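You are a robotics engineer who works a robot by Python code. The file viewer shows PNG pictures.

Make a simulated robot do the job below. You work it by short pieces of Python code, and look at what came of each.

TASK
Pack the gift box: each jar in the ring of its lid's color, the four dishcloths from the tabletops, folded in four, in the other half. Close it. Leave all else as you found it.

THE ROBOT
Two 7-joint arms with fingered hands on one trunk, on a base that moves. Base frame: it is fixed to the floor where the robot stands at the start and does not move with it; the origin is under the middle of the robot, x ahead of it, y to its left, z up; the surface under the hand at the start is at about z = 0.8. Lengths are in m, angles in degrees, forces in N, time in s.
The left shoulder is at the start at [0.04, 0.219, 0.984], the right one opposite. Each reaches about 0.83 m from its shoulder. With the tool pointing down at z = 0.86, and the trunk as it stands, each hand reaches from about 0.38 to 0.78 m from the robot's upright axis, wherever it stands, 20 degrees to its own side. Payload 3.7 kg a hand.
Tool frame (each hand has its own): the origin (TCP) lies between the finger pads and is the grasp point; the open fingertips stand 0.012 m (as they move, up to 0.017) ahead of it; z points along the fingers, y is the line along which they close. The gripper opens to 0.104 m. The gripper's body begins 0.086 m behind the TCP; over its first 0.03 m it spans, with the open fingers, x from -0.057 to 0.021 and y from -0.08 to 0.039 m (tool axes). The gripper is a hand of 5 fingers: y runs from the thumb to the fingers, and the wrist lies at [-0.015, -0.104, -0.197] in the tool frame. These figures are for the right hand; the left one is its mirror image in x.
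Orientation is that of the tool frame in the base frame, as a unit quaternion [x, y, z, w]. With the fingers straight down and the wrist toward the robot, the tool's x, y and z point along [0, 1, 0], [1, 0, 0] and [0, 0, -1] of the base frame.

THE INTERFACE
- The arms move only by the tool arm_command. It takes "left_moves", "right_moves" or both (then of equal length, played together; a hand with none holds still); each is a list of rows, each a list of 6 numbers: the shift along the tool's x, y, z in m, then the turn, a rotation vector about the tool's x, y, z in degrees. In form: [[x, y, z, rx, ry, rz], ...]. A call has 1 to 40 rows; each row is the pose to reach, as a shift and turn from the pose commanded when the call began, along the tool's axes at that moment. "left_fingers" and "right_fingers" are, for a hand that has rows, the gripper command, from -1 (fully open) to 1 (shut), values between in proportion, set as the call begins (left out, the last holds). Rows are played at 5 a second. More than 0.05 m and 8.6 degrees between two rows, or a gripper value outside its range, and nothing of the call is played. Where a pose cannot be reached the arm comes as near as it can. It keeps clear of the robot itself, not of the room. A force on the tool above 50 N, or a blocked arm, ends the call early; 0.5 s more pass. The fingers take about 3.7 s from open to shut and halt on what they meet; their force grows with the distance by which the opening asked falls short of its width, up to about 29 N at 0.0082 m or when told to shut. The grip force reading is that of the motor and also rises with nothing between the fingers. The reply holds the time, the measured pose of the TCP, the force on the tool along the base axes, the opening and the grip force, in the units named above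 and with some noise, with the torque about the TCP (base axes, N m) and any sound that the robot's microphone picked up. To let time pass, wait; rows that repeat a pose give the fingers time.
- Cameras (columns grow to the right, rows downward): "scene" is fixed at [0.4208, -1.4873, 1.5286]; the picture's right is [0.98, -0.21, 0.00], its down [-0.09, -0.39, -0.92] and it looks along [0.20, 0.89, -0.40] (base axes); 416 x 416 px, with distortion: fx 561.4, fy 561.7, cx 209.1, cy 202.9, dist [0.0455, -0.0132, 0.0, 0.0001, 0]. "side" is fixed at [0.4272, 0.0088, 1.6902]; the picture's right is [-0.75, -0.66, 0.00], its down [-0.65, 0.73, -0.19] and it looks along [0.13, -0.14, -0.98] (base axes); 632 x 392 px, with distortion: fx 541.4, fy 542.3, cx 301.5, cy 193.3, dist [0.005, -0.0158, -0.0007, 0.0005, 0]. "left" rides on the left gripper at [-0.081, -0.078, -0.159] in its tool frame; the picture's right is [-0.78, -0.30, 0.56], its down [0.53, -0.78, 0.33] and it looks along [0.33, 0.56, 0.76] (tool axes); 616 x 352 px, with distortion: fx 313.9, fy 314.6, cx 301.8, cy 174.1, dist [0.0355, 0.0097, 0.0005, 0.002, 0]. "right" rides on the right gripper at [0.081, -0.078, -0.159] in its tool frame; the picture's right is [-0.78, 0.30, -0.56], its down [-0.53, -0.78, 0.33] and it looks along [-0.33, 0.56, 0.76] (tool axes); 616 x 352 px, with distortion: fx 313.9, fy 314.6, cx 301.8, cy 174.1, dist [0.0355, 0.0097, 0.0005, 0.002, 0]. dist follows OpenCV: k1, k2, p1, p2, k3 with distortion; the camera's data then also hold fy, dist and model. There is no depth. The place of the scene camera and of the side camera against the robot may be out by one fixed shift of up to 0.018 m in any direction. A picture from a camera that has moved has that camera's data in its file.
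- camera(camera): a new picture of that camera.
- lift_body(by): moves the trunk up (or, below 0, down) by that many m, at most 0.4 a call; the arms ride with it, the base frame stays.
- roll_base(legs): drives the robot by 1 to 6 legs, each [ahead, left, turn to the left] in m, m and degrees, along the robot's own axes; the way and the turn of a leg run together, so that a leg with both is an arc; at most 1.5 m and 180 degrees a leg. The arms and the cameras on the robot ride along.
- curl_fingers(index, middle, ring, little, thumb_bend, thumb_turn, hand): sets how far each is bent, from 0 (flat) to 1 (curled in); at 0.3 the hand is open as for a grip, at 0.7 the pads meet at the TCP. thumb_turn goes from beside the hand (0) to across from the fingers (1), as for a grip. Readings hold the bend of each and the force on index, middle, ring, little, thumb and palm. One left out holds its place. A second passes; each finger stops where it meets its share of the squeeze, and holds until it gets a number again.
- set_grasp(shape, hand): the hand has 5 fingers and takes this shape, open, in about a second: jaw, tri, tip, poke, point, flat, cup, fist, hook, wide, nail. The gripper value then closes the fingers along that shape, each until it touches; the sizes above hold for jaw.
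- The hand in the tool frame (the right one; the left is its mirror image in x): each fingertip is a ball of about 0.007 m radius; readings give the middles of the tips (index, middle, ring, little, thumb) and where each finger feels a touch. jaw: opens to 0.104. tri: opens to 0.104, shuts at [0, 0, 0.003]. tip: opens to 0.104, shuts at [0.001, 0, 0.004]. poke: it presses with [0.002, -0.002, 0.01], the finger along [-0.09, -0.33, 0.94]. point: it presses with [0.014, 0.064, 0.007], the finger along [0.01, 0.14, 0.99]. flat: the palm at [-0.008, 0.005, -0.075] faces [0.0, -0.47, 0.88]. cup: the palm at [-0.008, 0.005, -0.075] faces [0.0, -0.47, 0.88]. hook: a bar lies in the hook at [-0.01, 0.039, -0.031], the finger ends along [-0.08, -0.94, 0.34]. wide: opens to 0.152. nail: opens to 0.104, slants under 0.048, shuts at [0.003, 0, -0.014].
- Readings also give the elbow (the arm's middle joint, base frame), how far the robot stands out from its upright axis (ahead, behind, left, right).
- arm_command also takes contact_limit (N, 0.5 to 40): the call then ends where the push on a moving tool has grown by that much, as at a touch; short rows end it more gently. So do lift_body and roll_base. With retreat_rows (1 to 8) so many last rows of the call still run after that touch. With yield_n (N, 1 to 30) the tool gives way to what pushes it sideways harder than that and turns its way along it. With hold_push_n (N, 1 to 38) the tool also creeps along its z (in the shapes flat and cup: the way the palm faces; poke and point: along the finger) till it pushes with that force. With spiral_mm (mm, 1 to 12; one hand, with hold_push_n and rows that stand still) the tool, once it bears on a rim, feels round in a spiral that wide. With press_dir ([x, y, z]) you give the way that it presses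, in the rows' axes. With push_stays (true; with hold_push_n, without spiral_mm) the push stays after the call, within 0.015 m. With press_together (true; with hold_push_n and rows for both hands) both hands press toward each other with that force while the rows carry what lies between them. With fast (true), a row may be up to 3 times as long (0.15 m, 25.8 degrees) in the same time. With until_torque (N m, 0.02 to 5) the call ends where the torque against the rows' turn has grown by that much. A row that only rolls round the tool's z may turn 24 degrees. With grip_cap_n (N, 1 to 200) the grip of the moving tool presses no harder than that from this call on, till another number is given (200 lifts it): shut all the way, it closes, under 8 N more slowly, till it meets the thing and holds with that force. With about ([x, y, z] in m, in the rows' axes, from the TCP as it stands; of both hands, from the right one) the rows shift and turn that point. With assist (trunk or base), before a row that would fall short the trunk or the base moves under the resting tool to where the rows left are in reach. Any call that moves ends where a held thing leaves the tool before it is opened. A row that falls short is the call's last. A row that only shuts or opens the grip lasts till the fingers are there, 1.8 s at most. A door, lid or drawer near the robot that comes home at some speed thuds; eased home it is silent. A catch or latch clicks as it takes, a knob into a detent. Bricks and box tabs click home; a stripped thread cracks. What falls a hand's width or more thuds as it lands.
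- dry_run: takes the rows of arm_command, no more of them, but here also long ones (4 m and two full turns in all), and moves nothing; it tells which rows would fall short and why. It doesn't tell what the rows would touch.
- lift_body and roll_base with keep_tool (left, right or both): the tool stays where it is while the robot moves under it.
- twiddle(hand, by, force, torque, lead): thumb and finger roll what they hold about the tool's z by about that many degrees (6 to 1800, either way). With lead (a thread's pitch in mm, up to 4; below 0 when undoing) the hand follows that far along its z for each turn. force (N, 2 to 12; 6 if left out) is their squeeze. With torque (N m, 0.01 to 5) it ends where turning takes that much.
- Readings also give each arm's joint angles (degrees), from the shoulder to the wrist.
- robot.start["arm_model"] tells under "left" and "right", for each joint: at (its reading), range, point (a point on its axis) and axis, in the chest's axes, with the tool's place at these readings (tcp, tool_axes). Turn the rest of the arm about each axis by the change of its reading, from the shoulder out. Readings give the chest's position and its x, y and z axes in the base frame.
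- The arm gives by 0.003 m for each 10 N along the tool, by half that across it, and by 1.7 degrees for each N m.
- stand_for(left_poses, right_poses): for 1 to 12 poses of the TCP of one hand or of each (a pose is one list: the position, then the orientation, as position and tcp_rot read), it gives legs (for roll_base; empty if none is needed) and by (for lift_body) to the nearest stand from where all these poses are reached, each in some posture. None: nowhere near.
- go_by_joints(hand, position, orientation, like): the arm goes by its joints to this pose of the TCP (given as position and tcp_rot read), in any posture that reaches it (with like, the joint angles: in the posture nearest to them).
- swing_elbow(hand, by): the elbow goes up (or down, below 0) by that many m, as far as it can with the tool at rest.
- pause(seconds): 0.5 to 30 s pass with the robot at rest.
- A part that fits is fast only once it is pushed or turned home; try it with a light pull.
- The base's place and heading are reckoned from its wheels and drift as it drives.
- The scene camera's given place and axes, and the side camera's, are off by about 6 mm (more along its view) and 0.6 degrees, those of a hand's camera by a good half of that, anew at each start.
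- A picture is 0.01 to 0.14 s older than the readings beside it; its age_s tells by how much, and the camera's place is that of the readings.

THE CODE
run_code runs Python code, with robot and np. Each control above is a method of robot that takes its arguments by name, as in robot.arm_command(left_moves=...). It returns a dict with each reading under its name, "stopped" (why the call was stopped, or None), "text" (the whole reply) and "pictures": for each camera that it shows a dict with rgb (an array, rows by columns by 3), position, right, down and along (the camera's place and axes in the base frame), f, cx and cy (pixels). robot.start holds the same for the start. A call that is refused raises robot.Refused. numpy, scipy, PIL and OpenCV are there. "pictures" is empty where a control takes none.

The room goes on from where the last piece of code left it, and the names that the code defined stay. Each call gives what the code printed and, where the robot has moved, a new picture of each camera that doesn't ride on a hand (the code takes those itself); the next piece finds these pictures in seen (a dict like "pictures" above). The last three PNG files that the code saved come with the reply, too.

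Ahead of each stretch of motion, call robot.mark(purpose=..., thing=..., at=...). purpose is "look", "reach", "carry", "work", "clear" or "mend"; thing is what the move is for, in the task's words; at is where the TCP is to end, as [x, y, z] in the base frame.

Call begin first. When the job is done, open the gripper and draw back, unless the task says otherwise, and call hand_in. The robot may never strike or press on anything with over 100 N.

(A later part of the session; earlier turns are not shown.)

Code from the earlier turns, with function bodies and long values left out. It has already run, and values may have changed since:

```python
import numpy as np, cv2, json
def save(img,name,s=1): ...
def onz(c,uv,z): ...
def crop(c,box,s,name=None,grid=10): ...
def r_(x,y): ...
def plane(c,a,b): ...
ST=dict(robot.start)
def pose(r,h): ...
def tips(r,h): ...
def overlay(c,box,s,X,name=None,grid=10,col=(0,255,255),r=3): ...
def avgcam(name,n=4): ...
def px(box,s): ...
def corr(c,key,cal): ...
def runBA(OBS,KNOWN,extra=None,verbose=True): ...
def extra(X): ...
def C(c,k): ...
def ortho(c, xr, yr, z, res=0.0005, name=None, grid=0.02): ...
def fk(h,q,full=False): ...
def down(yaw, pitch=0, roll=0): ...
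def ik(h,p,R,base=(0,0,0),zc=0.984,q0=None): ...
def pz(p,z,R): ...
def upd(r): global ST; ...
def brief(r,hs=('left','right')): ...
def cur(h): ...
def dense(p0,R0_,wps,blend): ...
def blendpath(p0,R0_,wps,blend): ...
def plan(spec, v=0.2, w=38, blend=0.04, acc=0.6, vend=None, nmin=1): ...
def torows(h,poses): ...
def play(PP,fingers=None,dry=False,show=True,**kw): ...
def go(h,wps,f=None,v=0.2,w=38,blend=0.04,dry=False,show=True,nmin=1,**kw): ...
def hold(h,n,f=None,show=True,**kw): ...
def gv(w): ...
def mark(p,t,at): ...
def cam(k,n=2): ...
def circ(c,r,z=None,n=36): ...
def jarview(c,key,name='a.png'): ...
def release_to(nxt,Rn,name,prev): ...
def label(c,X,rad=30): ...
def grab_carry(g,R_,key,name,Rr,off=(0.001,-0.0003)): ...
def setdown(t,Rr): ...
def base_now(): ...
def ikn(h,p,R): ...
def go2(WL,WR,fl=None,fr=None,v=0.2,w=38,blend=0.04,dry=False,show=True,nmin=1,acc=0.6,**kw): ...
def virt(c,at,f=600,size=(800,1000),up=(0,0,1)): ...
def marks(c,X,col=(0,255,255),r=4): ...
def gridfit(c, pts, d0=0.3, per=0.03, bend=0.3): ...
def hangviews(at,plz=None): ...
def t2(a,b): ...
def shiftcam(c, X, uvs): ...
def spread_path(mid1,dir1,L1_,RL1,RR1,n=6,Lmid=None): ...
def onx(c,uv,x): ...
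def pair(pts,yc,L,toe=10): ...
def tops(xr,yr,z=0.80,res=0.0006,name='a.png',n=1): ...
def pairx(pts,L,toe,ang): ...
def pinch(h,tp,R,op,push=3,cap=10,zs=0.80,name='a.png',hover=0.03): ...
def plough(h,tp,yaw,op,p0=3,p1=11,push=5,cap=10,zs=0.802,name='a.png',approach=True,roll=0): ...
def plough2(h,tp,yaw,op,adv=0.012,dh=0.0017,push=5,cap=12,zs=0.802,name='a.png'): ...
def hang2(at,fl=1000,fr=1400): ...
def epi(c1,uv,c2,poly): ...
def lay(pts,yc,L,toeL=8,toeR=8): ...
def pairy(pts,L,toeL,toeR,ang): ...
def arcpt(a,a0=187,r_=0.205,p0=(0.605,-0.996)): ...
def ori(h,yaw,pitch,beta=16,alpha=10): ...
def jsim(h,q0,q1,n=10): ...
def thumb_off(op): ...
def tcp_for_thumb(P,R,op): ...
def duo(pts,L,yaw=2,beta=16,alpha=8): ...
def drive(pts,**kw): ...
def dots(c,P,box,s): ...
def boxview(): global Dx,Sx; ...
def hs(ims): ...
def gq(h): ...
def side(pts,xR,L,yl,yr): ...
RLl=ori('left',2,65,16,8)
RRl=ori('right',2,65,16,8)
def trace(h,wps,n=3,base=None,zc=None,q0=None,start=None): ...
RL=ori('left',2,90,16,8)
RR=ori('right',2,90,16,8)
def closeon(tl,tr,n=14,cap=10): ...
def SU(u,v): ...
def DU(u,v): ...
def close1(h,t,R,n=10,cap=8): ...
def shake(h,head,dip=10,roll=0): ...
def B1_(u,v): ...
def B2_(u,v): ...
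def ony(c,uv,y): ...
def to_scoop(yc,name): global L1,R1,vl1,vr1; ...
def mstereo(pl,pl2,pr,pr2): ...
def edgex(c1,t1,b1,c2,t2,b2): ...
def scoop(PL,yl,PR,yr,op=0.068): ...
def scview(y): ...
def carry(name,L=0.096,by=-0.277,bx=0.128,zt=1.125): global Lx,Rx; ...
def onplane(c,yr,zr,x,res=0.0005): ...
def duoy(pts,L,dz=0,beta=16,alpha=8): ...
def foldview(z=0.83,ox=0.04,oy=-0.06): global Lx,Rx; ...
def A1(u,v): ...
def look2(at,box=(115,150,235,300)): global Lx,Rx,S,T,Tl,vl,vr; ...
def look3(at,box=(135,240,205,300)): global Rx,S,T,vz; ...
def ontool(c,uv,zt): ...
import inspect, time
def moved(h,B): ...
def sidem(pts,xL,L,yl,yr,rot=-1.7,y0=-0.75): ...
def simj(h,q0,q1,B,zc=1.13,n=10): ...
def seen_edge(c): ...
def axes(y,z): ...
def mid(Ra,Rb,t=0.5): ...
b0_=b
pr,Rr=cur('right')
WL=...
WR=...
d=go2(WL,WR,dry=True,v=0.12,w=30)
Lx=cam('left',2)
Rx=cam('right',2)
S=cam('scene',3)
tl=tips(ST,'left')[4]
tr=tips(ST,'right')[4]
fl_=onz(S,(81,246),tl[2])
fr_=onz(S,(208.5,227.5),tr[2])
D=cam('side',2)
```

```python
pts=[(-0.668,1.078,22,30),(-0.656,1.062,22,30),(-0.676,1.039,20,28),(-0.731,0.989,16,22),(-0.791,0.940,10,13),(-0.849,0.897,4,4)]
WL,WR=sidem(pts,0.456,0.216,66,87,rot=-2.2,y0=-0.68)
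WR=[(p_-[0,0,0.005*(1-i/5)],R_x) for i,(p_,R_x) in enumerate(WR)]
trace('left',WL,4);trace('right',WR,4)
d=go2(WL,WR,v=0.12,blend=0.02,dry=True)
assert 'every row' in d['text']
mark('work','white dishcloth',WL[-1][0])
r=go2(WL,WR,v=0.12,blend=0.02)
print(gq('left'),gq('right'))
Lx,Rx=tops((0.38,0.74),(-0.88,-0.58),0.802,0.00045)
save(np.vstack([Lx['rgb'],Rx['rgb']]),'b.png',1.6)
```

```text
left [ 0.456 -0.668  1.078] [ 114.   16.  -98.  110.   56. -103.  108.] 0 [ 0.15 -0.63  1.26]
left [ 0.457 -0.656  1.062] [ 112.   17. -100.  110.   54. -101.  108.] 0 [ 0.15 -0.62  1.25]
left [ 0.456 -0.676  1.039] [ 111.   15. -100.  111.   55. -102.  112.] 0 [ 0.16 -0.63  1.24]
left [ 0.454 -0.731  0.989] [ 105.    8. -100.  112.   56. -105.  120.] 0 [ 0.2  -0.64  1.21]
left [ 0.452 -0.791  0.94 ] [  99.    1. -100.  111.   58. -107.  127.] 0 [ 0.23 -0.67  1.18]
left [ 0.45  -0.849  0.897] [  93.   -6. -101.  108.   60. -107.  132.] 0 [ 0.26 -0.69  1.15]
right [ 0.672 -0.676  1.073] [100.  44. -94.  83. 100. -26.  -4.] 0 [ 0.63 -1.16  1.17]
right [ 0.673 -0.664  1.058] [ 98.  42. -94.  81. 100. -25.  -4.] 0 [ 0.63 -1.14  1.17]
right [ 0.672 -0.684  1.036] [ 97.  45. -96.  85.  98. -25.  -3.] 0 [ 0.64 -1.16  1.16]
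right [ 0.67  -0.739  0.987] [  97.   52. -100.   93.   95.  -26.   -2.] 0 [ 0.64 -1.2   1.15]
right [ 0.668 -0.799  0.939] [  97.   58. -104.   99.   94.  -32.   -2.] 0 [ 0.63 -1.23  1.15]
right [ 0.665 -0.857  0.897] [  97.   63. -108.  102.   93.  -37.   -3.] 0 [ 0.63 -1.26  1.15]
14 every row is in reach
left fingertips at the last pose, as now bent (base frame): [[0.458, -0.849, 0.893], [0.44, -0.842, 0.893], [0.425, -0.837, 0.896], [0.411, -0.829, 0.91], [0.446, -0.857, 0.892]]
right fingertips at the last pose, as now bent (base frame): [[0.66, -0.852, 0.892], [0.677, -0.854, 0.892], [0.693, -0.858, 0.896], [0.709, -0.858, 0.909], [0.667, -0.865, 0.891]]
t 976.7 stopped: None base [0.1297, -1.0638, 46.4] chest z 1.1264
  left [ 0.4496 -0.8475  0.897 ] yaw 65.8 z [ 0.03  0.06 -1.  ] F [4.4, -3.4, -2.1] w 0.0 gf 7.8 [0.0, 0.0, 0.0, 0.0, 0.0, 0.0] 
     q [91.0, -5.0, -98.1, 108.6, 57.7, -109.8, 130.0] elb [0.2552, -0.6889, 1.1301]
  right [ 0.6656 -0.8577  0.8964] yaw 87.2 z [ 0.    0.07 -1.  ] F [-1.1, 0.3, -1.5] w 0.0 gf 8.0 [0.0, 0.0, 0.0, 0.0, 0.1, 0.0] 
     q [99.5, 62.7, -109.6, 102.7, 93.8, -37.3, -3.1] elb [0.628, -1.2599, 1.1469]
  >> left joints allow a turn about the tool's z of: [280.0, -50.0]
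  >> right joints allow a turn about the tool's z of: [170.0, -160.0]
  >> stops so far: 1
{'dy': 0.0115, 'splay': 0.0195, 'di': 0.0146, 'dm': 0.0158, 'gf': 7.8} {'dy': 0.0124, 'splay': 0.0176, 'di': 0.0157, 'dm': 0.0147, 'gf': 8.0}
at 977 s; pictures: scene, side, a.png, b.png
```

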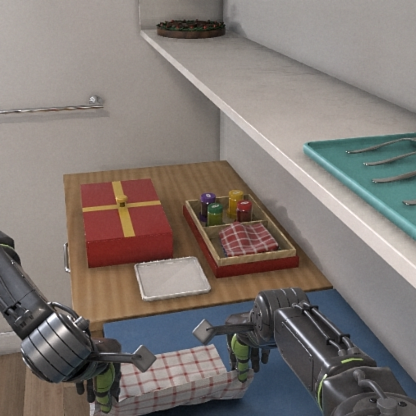

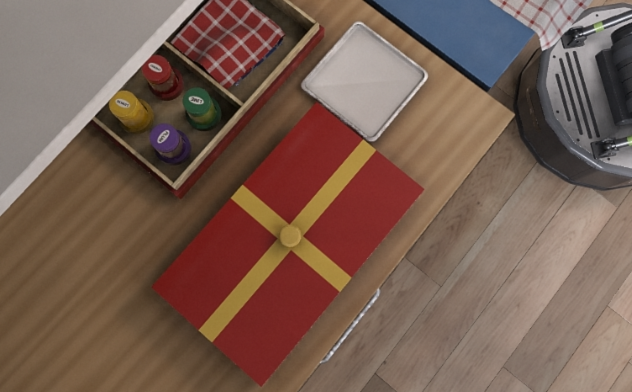

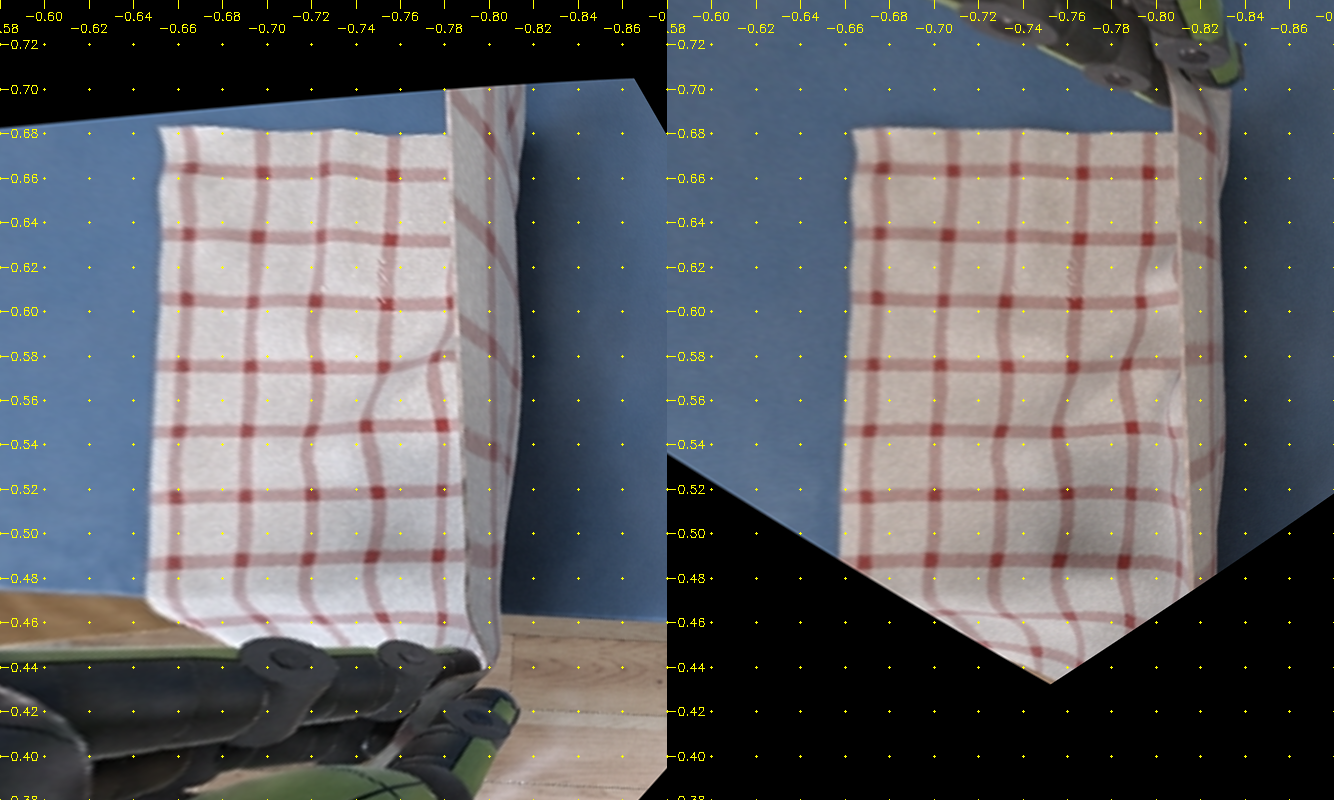

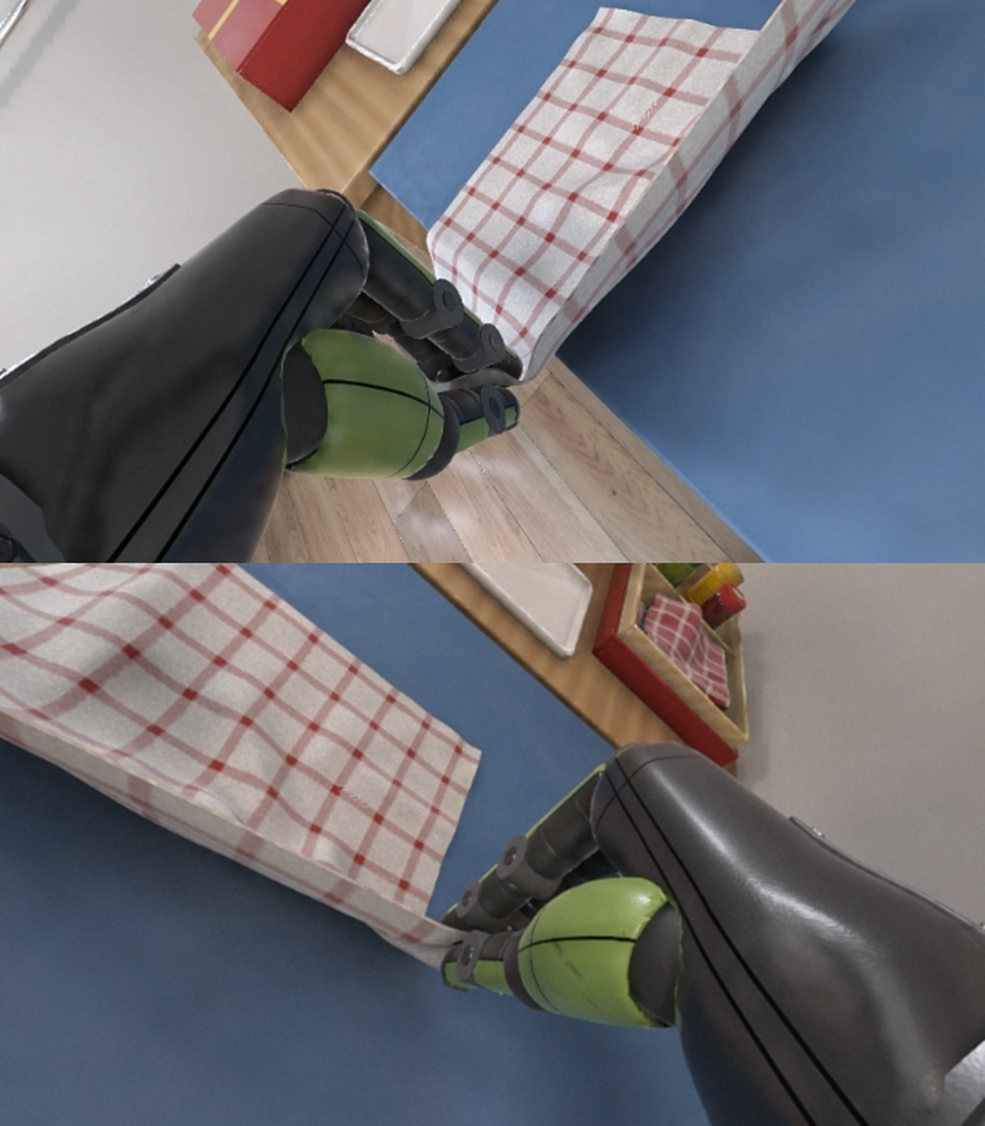

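```python
cl,cr=-0.778,-0.794
arc=[(-0.032,0.905,3,3),(0.0,0.906,0,0),(0.042,0.884,-5,-5),(0.072,0.854,-9,-9),(0.092,0.824,-12,-12)]
WL=[((0.448+0.0*i,cl+d,z),down(68,pn)) for i,(d,z,pn,pf) in enumerate(arc)]
WR=[((0.6615,cr+d+0.002*(i/4),z),down(89,pf)) for i,(d,z,pn,pf) in enumerate(arc)]
trace('left',WL[-1:],8);trace('right',WR[-1:],8)
d=go2(WL,WR,v=0.09,blend=0.015,dry=True)
assert 'every row' in d['text']
mark('work','white dishcloth',WL[-1][0])
r=go2(WL,WR,v=0.09,blend=0.015)
print(gq('left'),gq('right'))
Lx,Rx=tops((0.40,0.72),(-0.84,-0.60),0.805,0.0004)
save(np.vstack([Lx['rgb'],Rx['rgb']]),'b.png',1.6)
```

```text
left [ 0.448 -0.686  0.824] [  85.   19. -100.   95.   59.  -84.  103.] 0 [ 0.16 -0.61  1.1 ]
right [ 0.662 -0.7    0.824] [  88.   21. -107.   54.  105.  -50.  -13.] 0 [ 0.6  -1.04  1.11]
12 every row is in reach
left fingertips at the last pose, as now bent (base frame): [[0.457, -0.687, 0.819], [0.439, -0.681, 0.82], [0.424, -0.675, 0.823], [0.411, -0.665, 0.836], [0.445, -0.695, 0.822]]
right fingertips at the last pose, as now bent (base frame): [[0.656, -0.697, 0.818], [0.673, -0.698, 0.818], [0.689, -0.7, 0.823], [0.705, -0.696, 0.835], [0.664, -0.709, 0.821]]
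t 980.5 stopped: None base [0.1297, -1.0638, 46.4] chest z 1.1267
  left [ 0.4491 -0.685   0.8236] yaw 68.0 z [-0.08 -0.19 -0.98] F [2.4, -3.9, -2.4] w 0.0 gf 8.2 [0.0, 0.0, 0.0, 0.0, 0.1, 0.0] 
     q [85.9, 18.7, -101.0, 95.6, 59.6, -83.2, 103.8] elb [0.1551, -0.605, 1.1009]
  right [ 0.6611 -0.6992  0.8237] yaw 89.1 z [-0.   -0.2  -0.98] F [1.3, 0.4, -1.5] w 0.0 gf 8.1 [0.1, 0.0, 0.1, 0.0, 0.0, 0.0] 
     q [88.6, 21.6, -107.0, 55.5, 104.4, -50.0, -12.6] elb [0.5999, -1.0379, 1.1139]
  >> left joints allow a turn about the tool's z of: [170.0, -100.0]
  >> right joints allow a turn about the tool's z of: [100.0, -30.0]
  >> stops so far: 1
{'dy': 0.0113, 'splay': 0.0195, 'di': 0.0142, 'dm': 0.0158, 'gf': 8.2} {'dy': 0.0124, 'splay': 0.0176, 'di': 0.0157, 'dm': 0.0147, 'gf': 8.1}
at 980 s; pictures: scene, side, a.png, b.png
```

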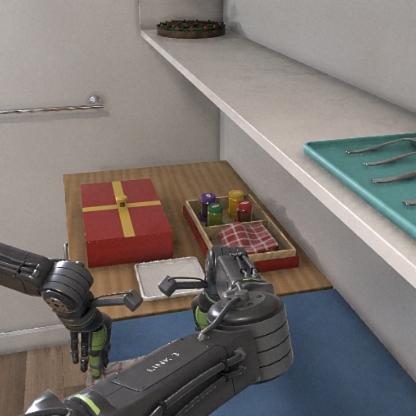

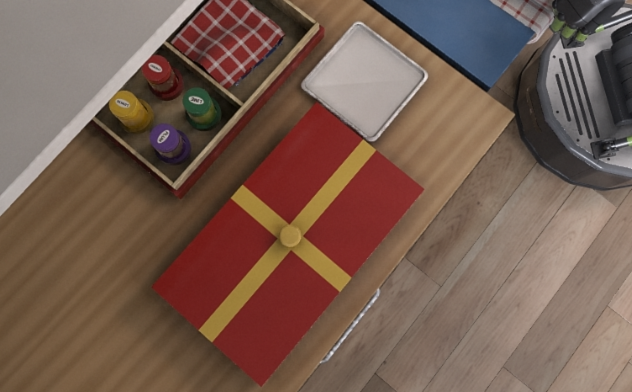

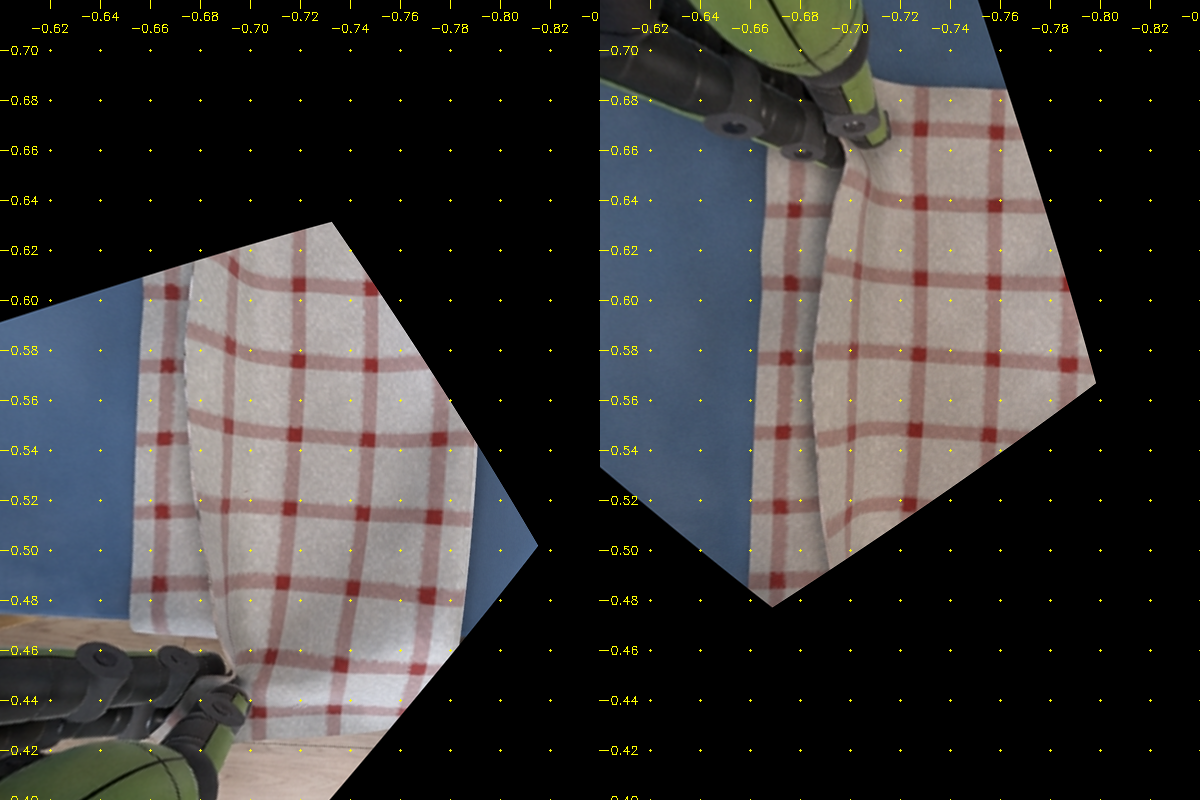

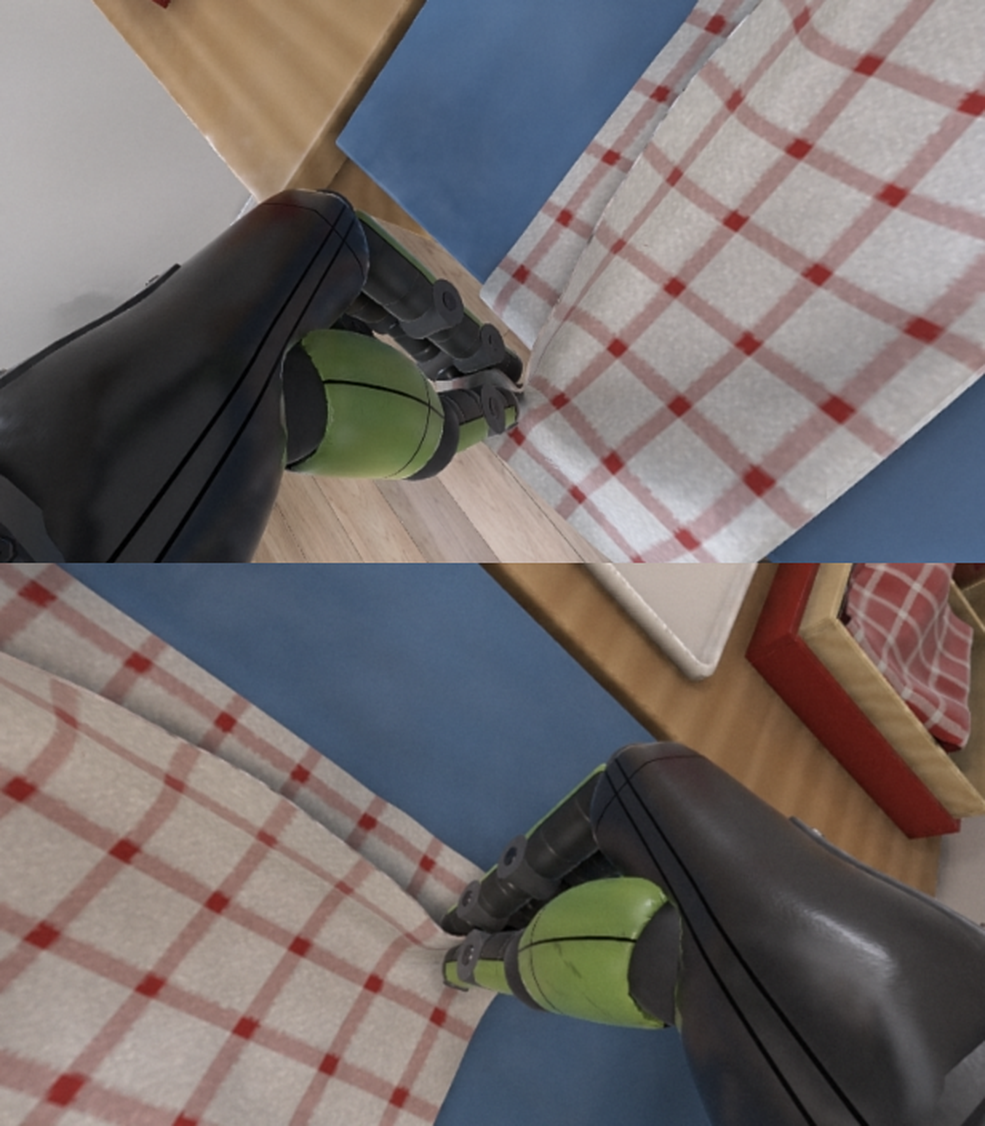

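```python
pl,Rl=cur('left');pr,Rr=cur('right')
o=[(0.006,0.008),(0.013,0.006),(0.017,0.0)]
WL=[(pl+[0,dy,dz],Rl) for dy,dz in o];WR=[(pr+[-0.001,dy,dz],Rr) for dy,dz in o]
r=go2(WL,WR,v=0.04,blend=0.005)
Lx,Rx=tops((0.40,0.72),(-0.84,-0.60),0.805,0.0004)
```

```text
t 981.7 stopped: None base [0.1297, -1.0638, 46.4] chest z 1.1267
  left [ 0.449  -0.6682  0.8237] yaw 68.0 z [-0.08 -0.19 -0.98] F [2.1, -3.7, -2.2] w 0.0 gf 8.4 [0.0, 0.1, 0.1, 0.0, 0.0, 0.1] 
     q [85.9, 20.1, -100.7, 94.1, 59.7, -82.0, 101.1] elb [0.148, -0.602, 1.1021]
  right [ 0.6605 -0.6821  0.8241] yaw 89.2 z [-0.   -0.2  -0.98] F [1.2, 0.7, -1.5] w 0.0 gf 7.6 [0.0, 0.1, 0.1, 0.0, 0.0, 0.0] 
     q [87.5, 17.8, -105.5, 49.4, 105.4, -51.5, -15.1] elb [0.589, -1.02, 1.1081]
  >> left joints allow a turn about the tool's z of: [160.0, -100.0]
  >> right joints allow a turn about the tool's z of: [100.0, -20.0]
  >> stops so far: 1
at 982 s; pictures: scene, side, a.png
```

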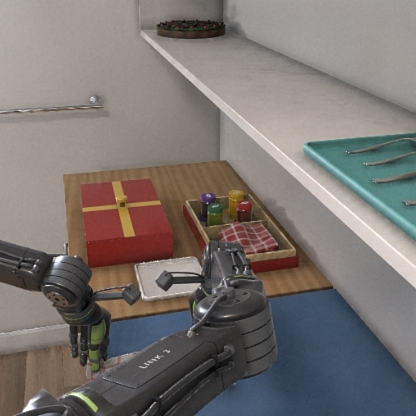

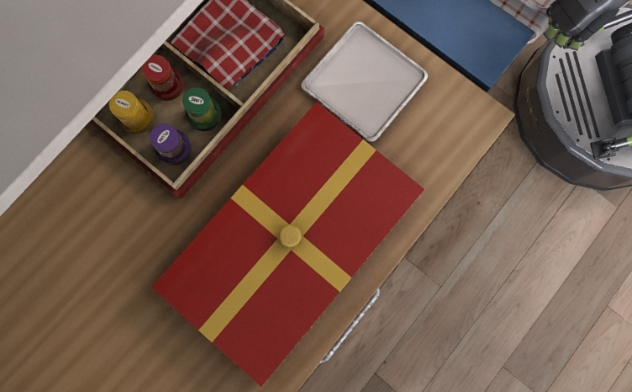

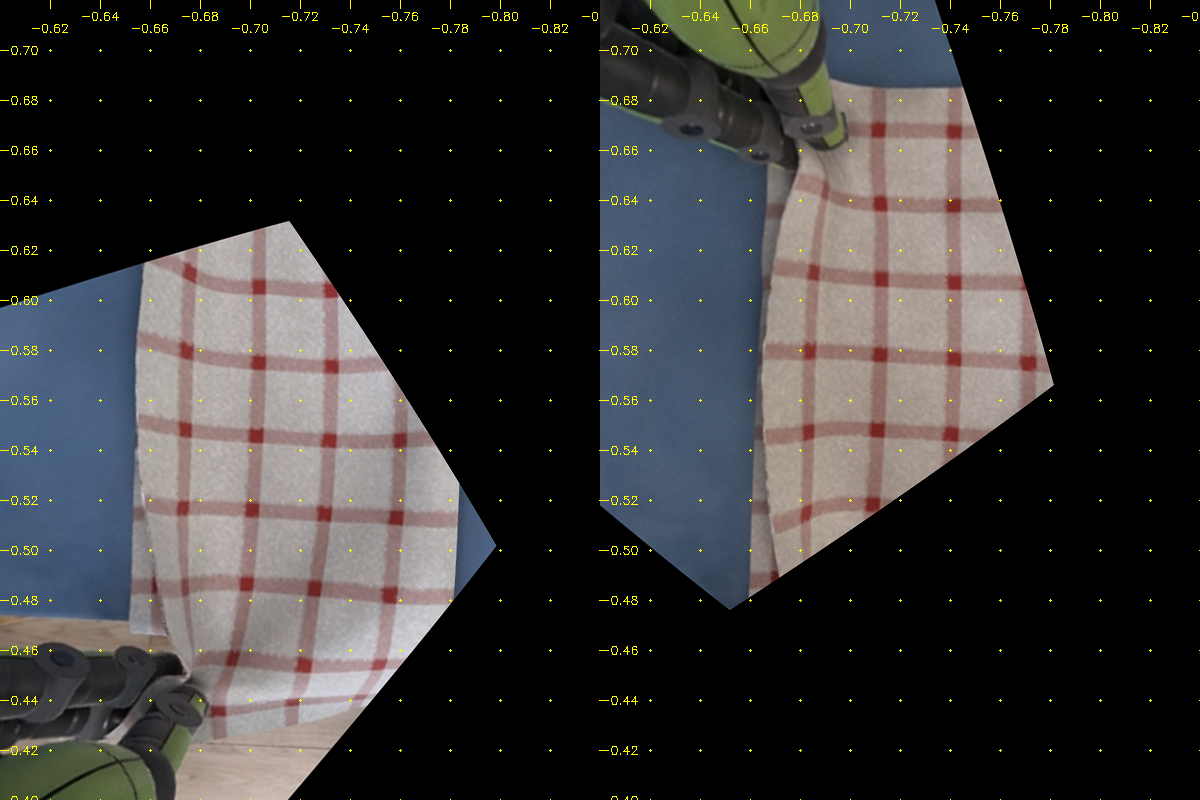

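```python
mark('clear','white dishcloth',[0.445,-0.70,0.96])
pl,Rl=cur('left');pr,Rr=cur('right')
PP={'left':[(pl+np.array([0,0.010,0.002])*(i+1)/6,Rl) for i in range(6)],'right':[(pr+np.array([0,0.010,0.002])*(i+1)/6,Rr) for i in range(6)]}
r=play(PP,{'left':gv(0.032),'right':gv(0.032)},show=False)
WL=[((0.442,-0.646,0.842),down(68,-8)),((0.44,-0.655,0.90),down(64,0)),((0.445,-0.69,0.965),down(56,5))]
WR=[((0.666,-0.660,0.842),down(89,-8)),((0.66,-0.67,0.90),down(82,0)),((0.625,-0.71,0.965),down(68,5))]
d=go2(WL,WR,v=0.14,blend=0.02,dry=True)
assert 'every row' in d['text']
r=go2(WL,WR,v=0.14,blend=0.02)
Lx,Rx=tops((0.40,0.72),(-0.84,-0.60),0.805,0.0004)
S=cam('scene');save(crop(S,(60,300,290,416),6,None,10),'c.png')
```

```text
8 every row is in reach
left fingertips at the last pose, as now bent (base frame): [[0.464, -0.672, 0.963], [0.449, -0.664, 0.963], [0.436, -0.654, 0.967], [0.424, -0.646, 0.979], [0.432, -0.709, 0.96]]
right fingertips at the last pose, as now bent (base frame): [[0.628, -0.686, 0.963], [0.644, -0.692, 0.963], [0.66, -0.699, 0.967], [0.673, -0.702, 0.979], [0.616, -0.732, 0.96]]
t 985.6 stopped: None base [0.1297, -1.0638, 46.4] chest z 1.1256
  left [ 0.4454 -0.6895  0.965 ] yaw 56.1 z [ 0.05  0.07 -1.  ] F [1.7, -3.1, -1.9] w 0.0327 gf 0.0 [0.0, 0.1, 0.0, 0.0, 0.1, 0.0] 
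     q [100.4, 22.2, -95.8, 112.0, 56.9, -91.8, 100.2] elb [0.1349, -0.599, 1.179]
  right [ 0.6255 -0.7095  0.9649] yaw 68.2 z [ 0.04  0.08 -1.  ] F [1.3, 0.7, -0.9] w 0.0333 gf 0.1 [0.0, 0.1, 0.1, 0.0, 0.0, 0.0] 
     q [111.5, 34.3, -116.0, 92.9, 76.8, -42.3, 47.0] elb [0.615, -1.1149, 1.218]
  >> left joints allow a turn about the tool's z of: [230.0, -110.0]
  >> right joints allow a turn about the tool's z of: [140.0, -100.0]
  >> stops so far: 1
at 986 s; pictures: scene, side, a.png, c.png
```

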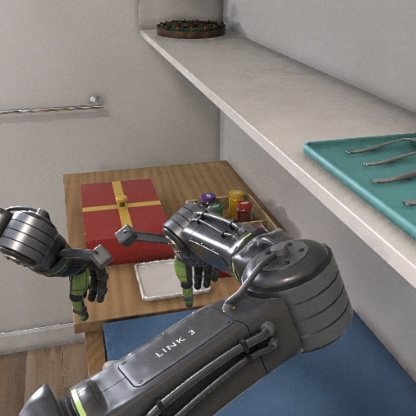

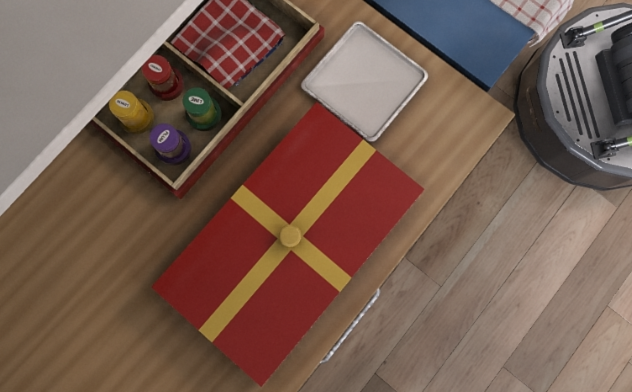

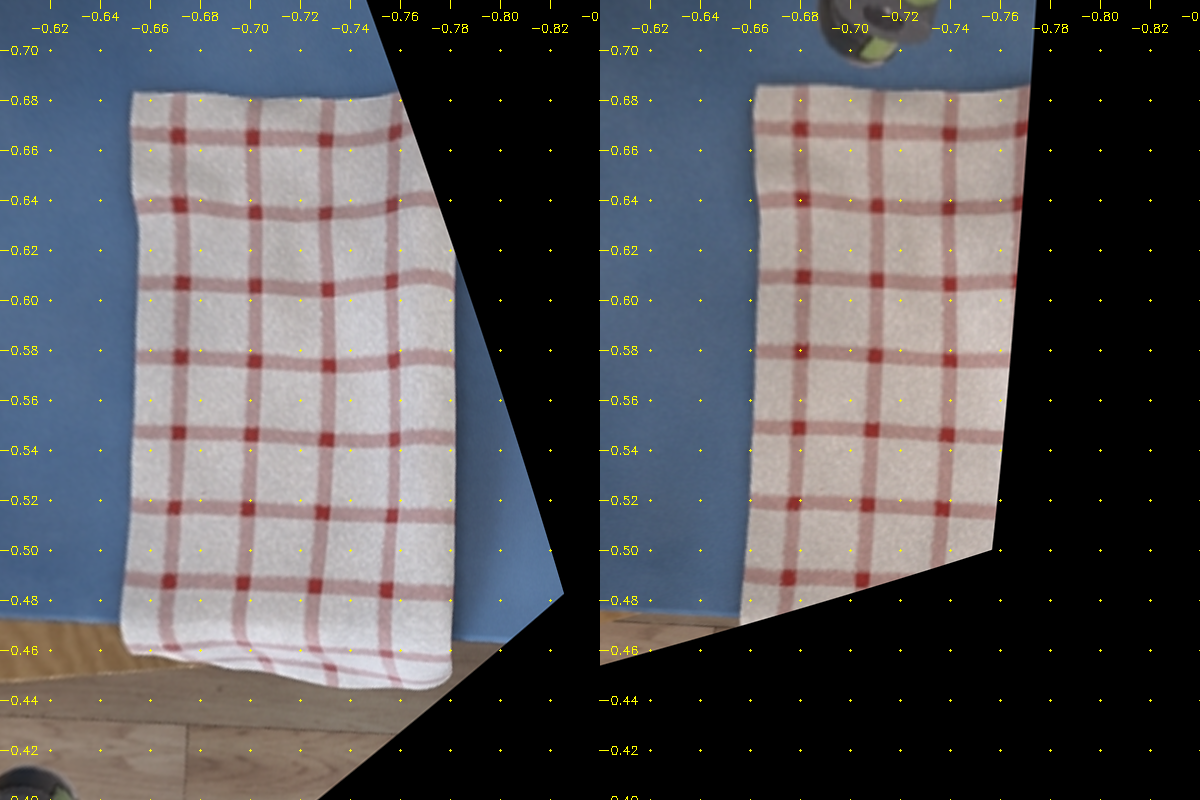

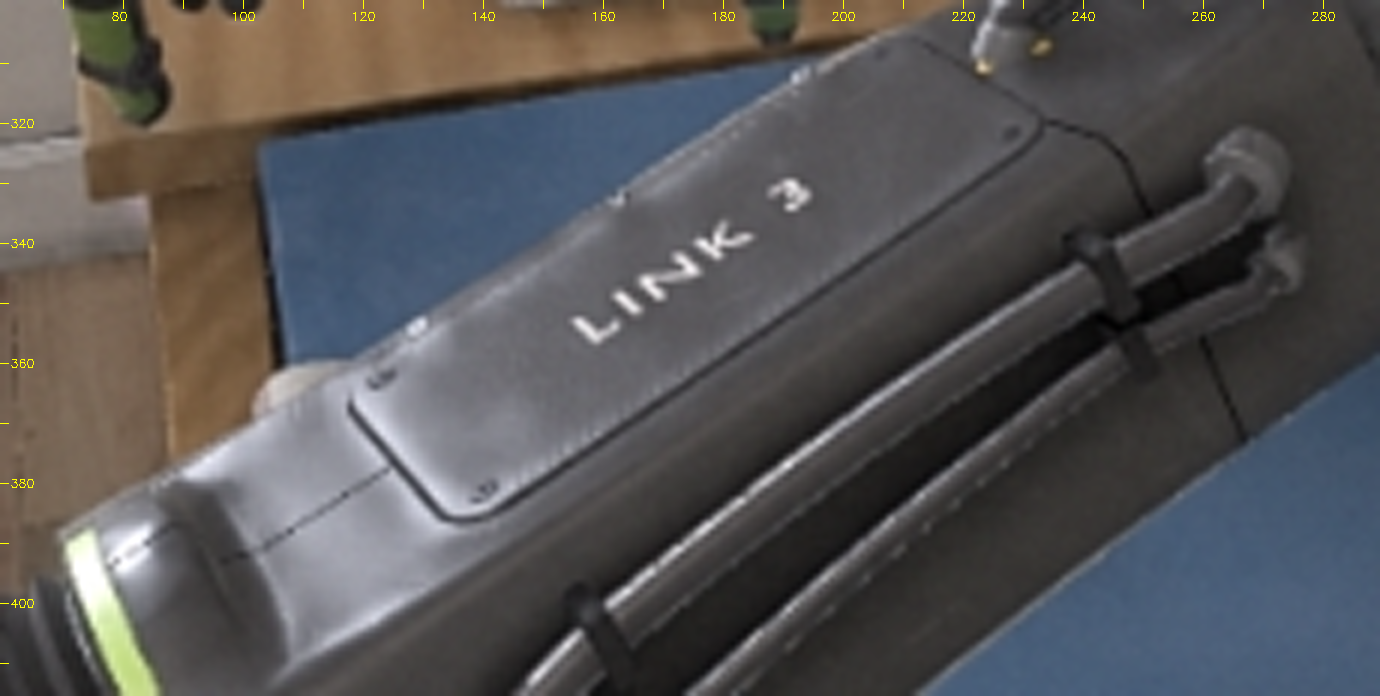

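```python
b0=base_now();yc=-0.708;B=(-0.112,yc,-2.0)
WL=[((0.378,yc+0.07,0.91),ori('left',3,30,10,5)),((0.388,yc+0.085,0.825),RLl)]
WR=[((0.415,yc-0.11,0.915),ori('right',10,18,10,5)),((0.388,yc-0.085,0.825),RRl)]
print(moved('left',B)[0],moved('right',B)[0])
trace('left',WL,8,base=B,start=moved('left',B));trace('right',WR,8,base=B,start=moved('right',B))
mark('reach','white dishcloth',[0.388,yc,0.825])
r=drive([B])
Lx,Rx=tops((0.38,0.72),(-0.86,-0.54),0.80,0.0005,'b.png')
```

```text
[ 0.3716 -0.6899  0.965 ] [ 0.4768 -0.8374  0.965 ]
left [ 0.378 -0.638  0.91 ] [  90.   39. -114.  130.    4.  -80.  112.] 0 [ 0.2  -0.31  1.12]
left [ 0.388 -0.623  0.825] [  68.   34. -130.  105.  -58.  -91.  131.] 0 [ 0.19 -0.33  1.01]
right [ 0.415 -0.818  0.915] [  95.   47. -109.  116.   30.  -43.   85.] 0 [ 0.14 -1.15  1.14]
right [ 0.388 -0.793  0.825] [  51.   40. -105.  102.  -72.  -68.  128.] 0 [ 0.11 -1.12  0.96]
t 988.7 stopped: None base [-0.1081, -0.7171, -1.7] chest z 1.126
  left [ 0.3795 -0.6956  0.965 ] yaw 8.2 z [ 0.08  0.01 -1.  ] F [-1.0, -3.3, -1.6] w 0.0327 gf 0.1 [0.0, 0.1, 0.0, 0.0, 0.1, 0.0] 
     q [100.4, 22.2, -95.9, 112.0, 56.9, -91.8, 100.2] elb [0.2391, -0.4051, 1.1788]
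  right [ 0.4847 -0.8419  0.9653] yaw 20.4 z [ 0.09  0.03 -1.  ] F [1.2, -0.4, -0.9] w 0.0333 gf 0.1 [0.1, 0.0, 0.0, 0.0, 0.0, 0.0] 
     q [111.5, 34.3, -116.0, 93.0, 76.9, -42.4, 46.9] elb [0.1769, -1.107, 1.2179]
  >> stops so far: 1
at 989 s; pictures: scene, side, b.png
```

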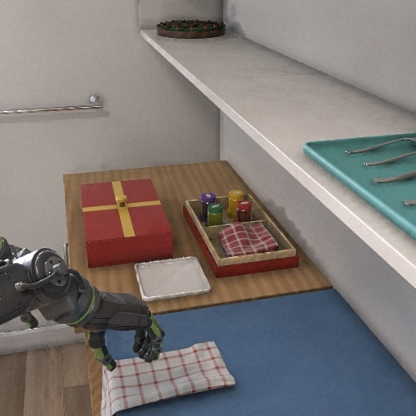

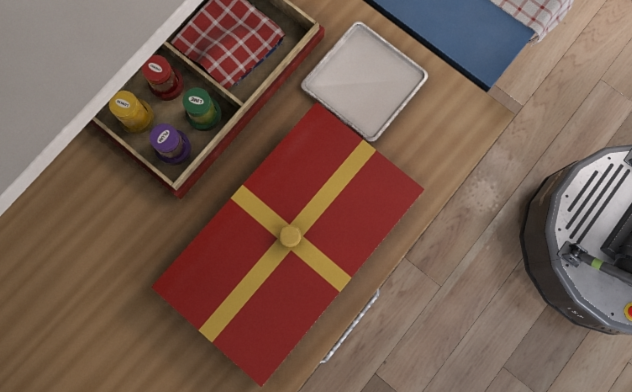

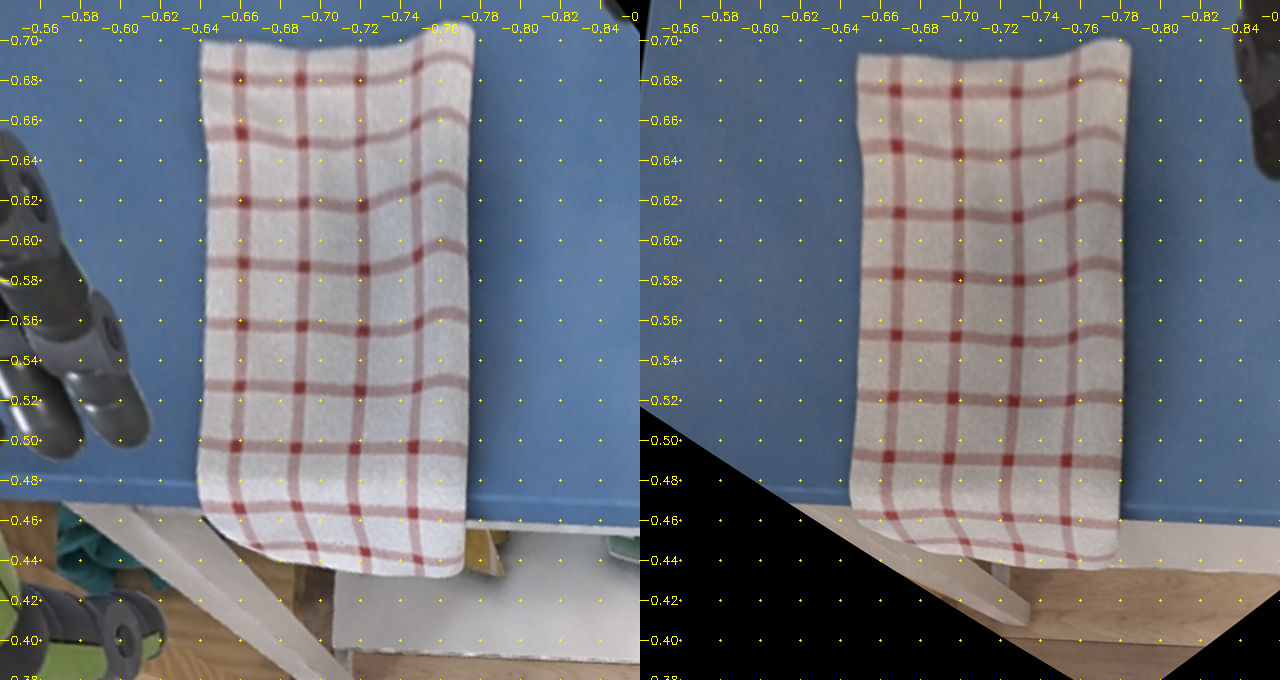

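```python
yc=-0.710
WL=[((0.382,yc+0.07,0.91),ori('left',3,30,10,5)),((0.391,yc+0.085,0.825),RLl)]
WR=[((0.418,yc-0.11,0.915),ori('right',8,20,10,5)),((0.391,yc-0.085,0.825),RRl)]
d=go2(WL,WR,dry=True);assert 'every row' in d['text']
r=go2(WL,WR,fl=gv(0.068),fr=gv(0.068),v=0.15)
L1=cam('left',2);R1=cam('right',2)
at=(0.467,yc,0.78)
vl1=virt(L1,at,1100,(750,700));vr1=virt(R1,at,1100,(750,700))
save(np.hstack([vl1['rgb'],vr1['rgb']]),'a.png')
```

```text
12 every row is in reach
left fingertips at the last pose, as now bent (base frame): [[0.402, -0.634, 0.845], [0.407, -0.618, 0.844], [0.408, -0.602, 0.847], [0.402, -0.585, 0.853], [0.384, -0.623, 0.802]]
right fingertips at the last pose, as now bent (base frame): [[0.401, -0.786, 0.844], [0.407, -0.802, 0.844], [0.409, -0.819, 0.846], [0.405, -0.835, 0.854], [0.385, -0.798, 0.802]]
t 991.5 stopped: None base [-0.1082, -0.7171, -1.7] chest z 1.1262
  left [ 0.3903 -0.6251  0.8249] yaw -16.5 z [ 0.88 -0.25 -0.41] F [-0.4, -0.7, -0.5] w 0.0677 gf 0.1 [0.0, 0.0, 0.0, 0.0, 0.1, 0.1] 
     q [62.2, 38.1, -122.8, 106.0, -62.2, -86.4, 128.2] elb [0.1701, -0.3221, 0.9961]
  right [ 0.3903 -0.7943  0.8246] yaw 20.8 z [ 0.86  0.31 -0.41] F [0.4, -0.3, -0.5] w 0.067 gf 0.0 [0.0, 0.0, 0.0, 0.0, 0.0, 0.0] 
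     q [53.8, 38.5, -109.6, 102.7, -70.4, -71.9, 127.5] elb [0.126, -1.1241, 0.968]
  >> left joints allow a turn about the tool's z of: [120.0, -170.0]
  >> right joints allow a turn about the tool's z of: [170.0, -120.0]
  >> stops so far: 1
at 991 s; pictures: scene, side, a.png
```

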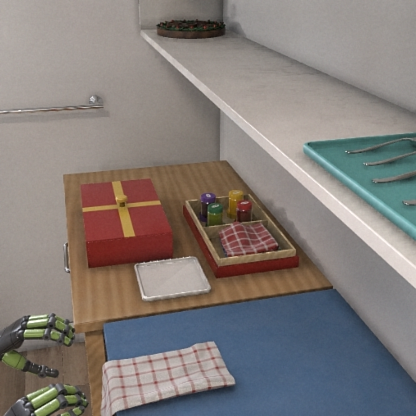

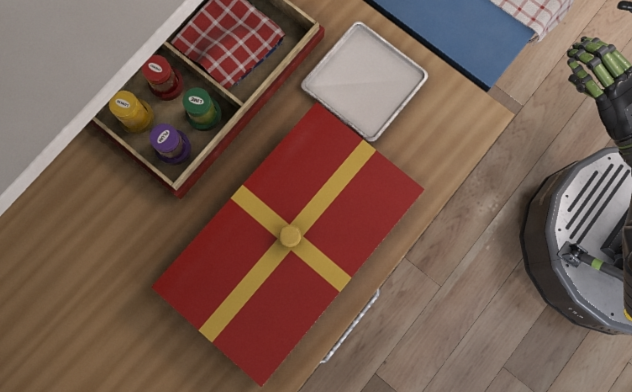

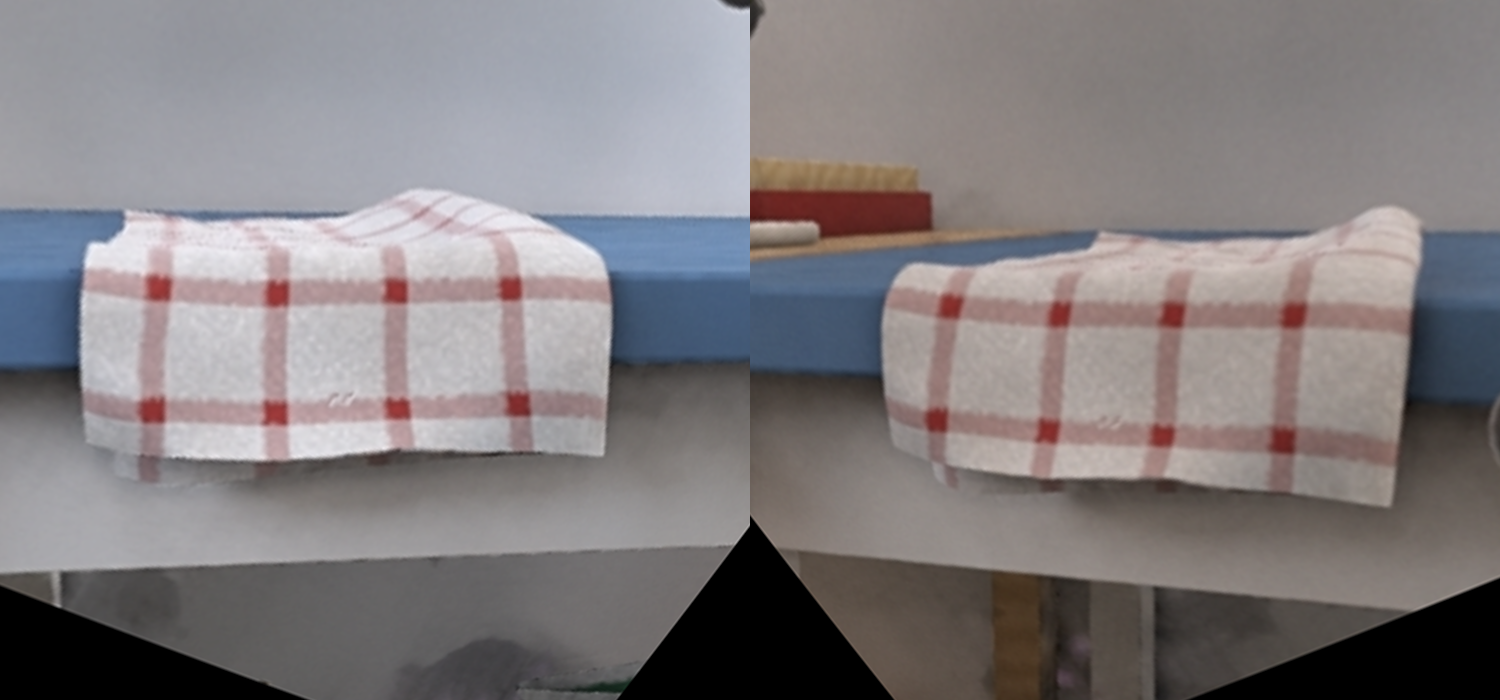

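```python
for nm,ul,ur in (('upL',(87,441),(892,448)),('lowL',(113,474),(935,480)),('R',(604,456),(1392,506))):
    print(nm,onx(vl1,ul,0.458),onx(vr1,(ur[0]-750,ur[1]),0.458))
yl,yr=-0.661,-0.762
mark('reach','white dishcloth',tcp_for_thumb((0.426,yl,0.729),RL,0.068))
WL=[(tcp_for_thumb((0.427,yl,0.729),RL,0.068),RL)];WR=[(tcp_for_thumb((0.423,yr,0.727),RR,0.068),RR)]
d=go2(WL,WR,dry=True);assert 'every row' in d['text']
r=go2(WL,WR,v=0.12)
L2=cam('left',2);R2=cam('right',2)
vl2=virt(L2,at,1100,(750,700));vr2=virt(R2,at,1100,(750,700))
save(np.hstack([vl2['rgb'],vr2['rgb']]),'a.png')
print(tips(ST,'left')[[0,4]],tips(ST,'right')[[0,4]])
```

```text
upL [ 0.458  -0.6401  0.7618] [ 0.458  -0.6489  0.7531]
lowL [ 0.458  -0.6457  0.7536] [ 0.458  -0.661   0.7452]
R [ 0.458  -0.7678  0.7524] [ 0.458  -0.7772  0.7464]
6 every row is in reach
left fingertips at the last pose, as now bent (base frame): [[0.424, -0.678, 0.81], [0.428, -0.662, 0.812], [0.428, -0.646, 0.814], [0.42, -0.627, 0.82], [0.428, -0.661, 0.729]]
right fingertips at the last pose, as now bent (base frame): [[0.419, -0.746, 0.808], [0.424, -0.762, 0.81], [0.426, -0.779, 0.813], [0.419, -0.796, 0.816], [0.424, -0.763, 0.727]]
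t 993.6 stopped: None base [-0.1082, -0.7171, -1.7] chest z 1.1257
  left [ 0.4227 -0.666   0.7698] yaw -102.5 z [ 0.97 -0.24 -0.  ] F [-0.1, -0.1, 0.1] w 0.0677 gf 0.1 [0.0, 0.1, 0.1, 0.0, 0.0, 0.1] 
     q [46.4, 16.1, -118.3, 58.3, -80.3, -98.1, 141.8] elb [0.1591, -0.4329, 0.9059]
  right [ 0.419  -0.7585  0.7677] yaw 107.6 z [ 0.95  0.31 -0.  ] F [0.5, 0.0, -0.3] w 0.067 gf 0.2 [0.0, 0.1, 0.0, 0.0, 0.0, 0.0] 
     q [42.6, 14.3, -109.7, 53.8, -92.1, -90.6, 146.6] elb [0.1301, -1.002, 0.8919]
  >> left joints allow a turn about the tool's z of: [280.0, -40.0]
  >> right joints allow a turn about the tool's z of: [40.0, -310.0]
  >> stops so far: 1
[[ 0.4236 -0.6788  0.8094]
 [ 0.4266 -0.6612  0.7284]] [[ 0.4197 -0.7457  0.8073]
 [ 0.4233 -0.7626  0.7262]]
at 994 s; pictures: scene, side, a.png
```

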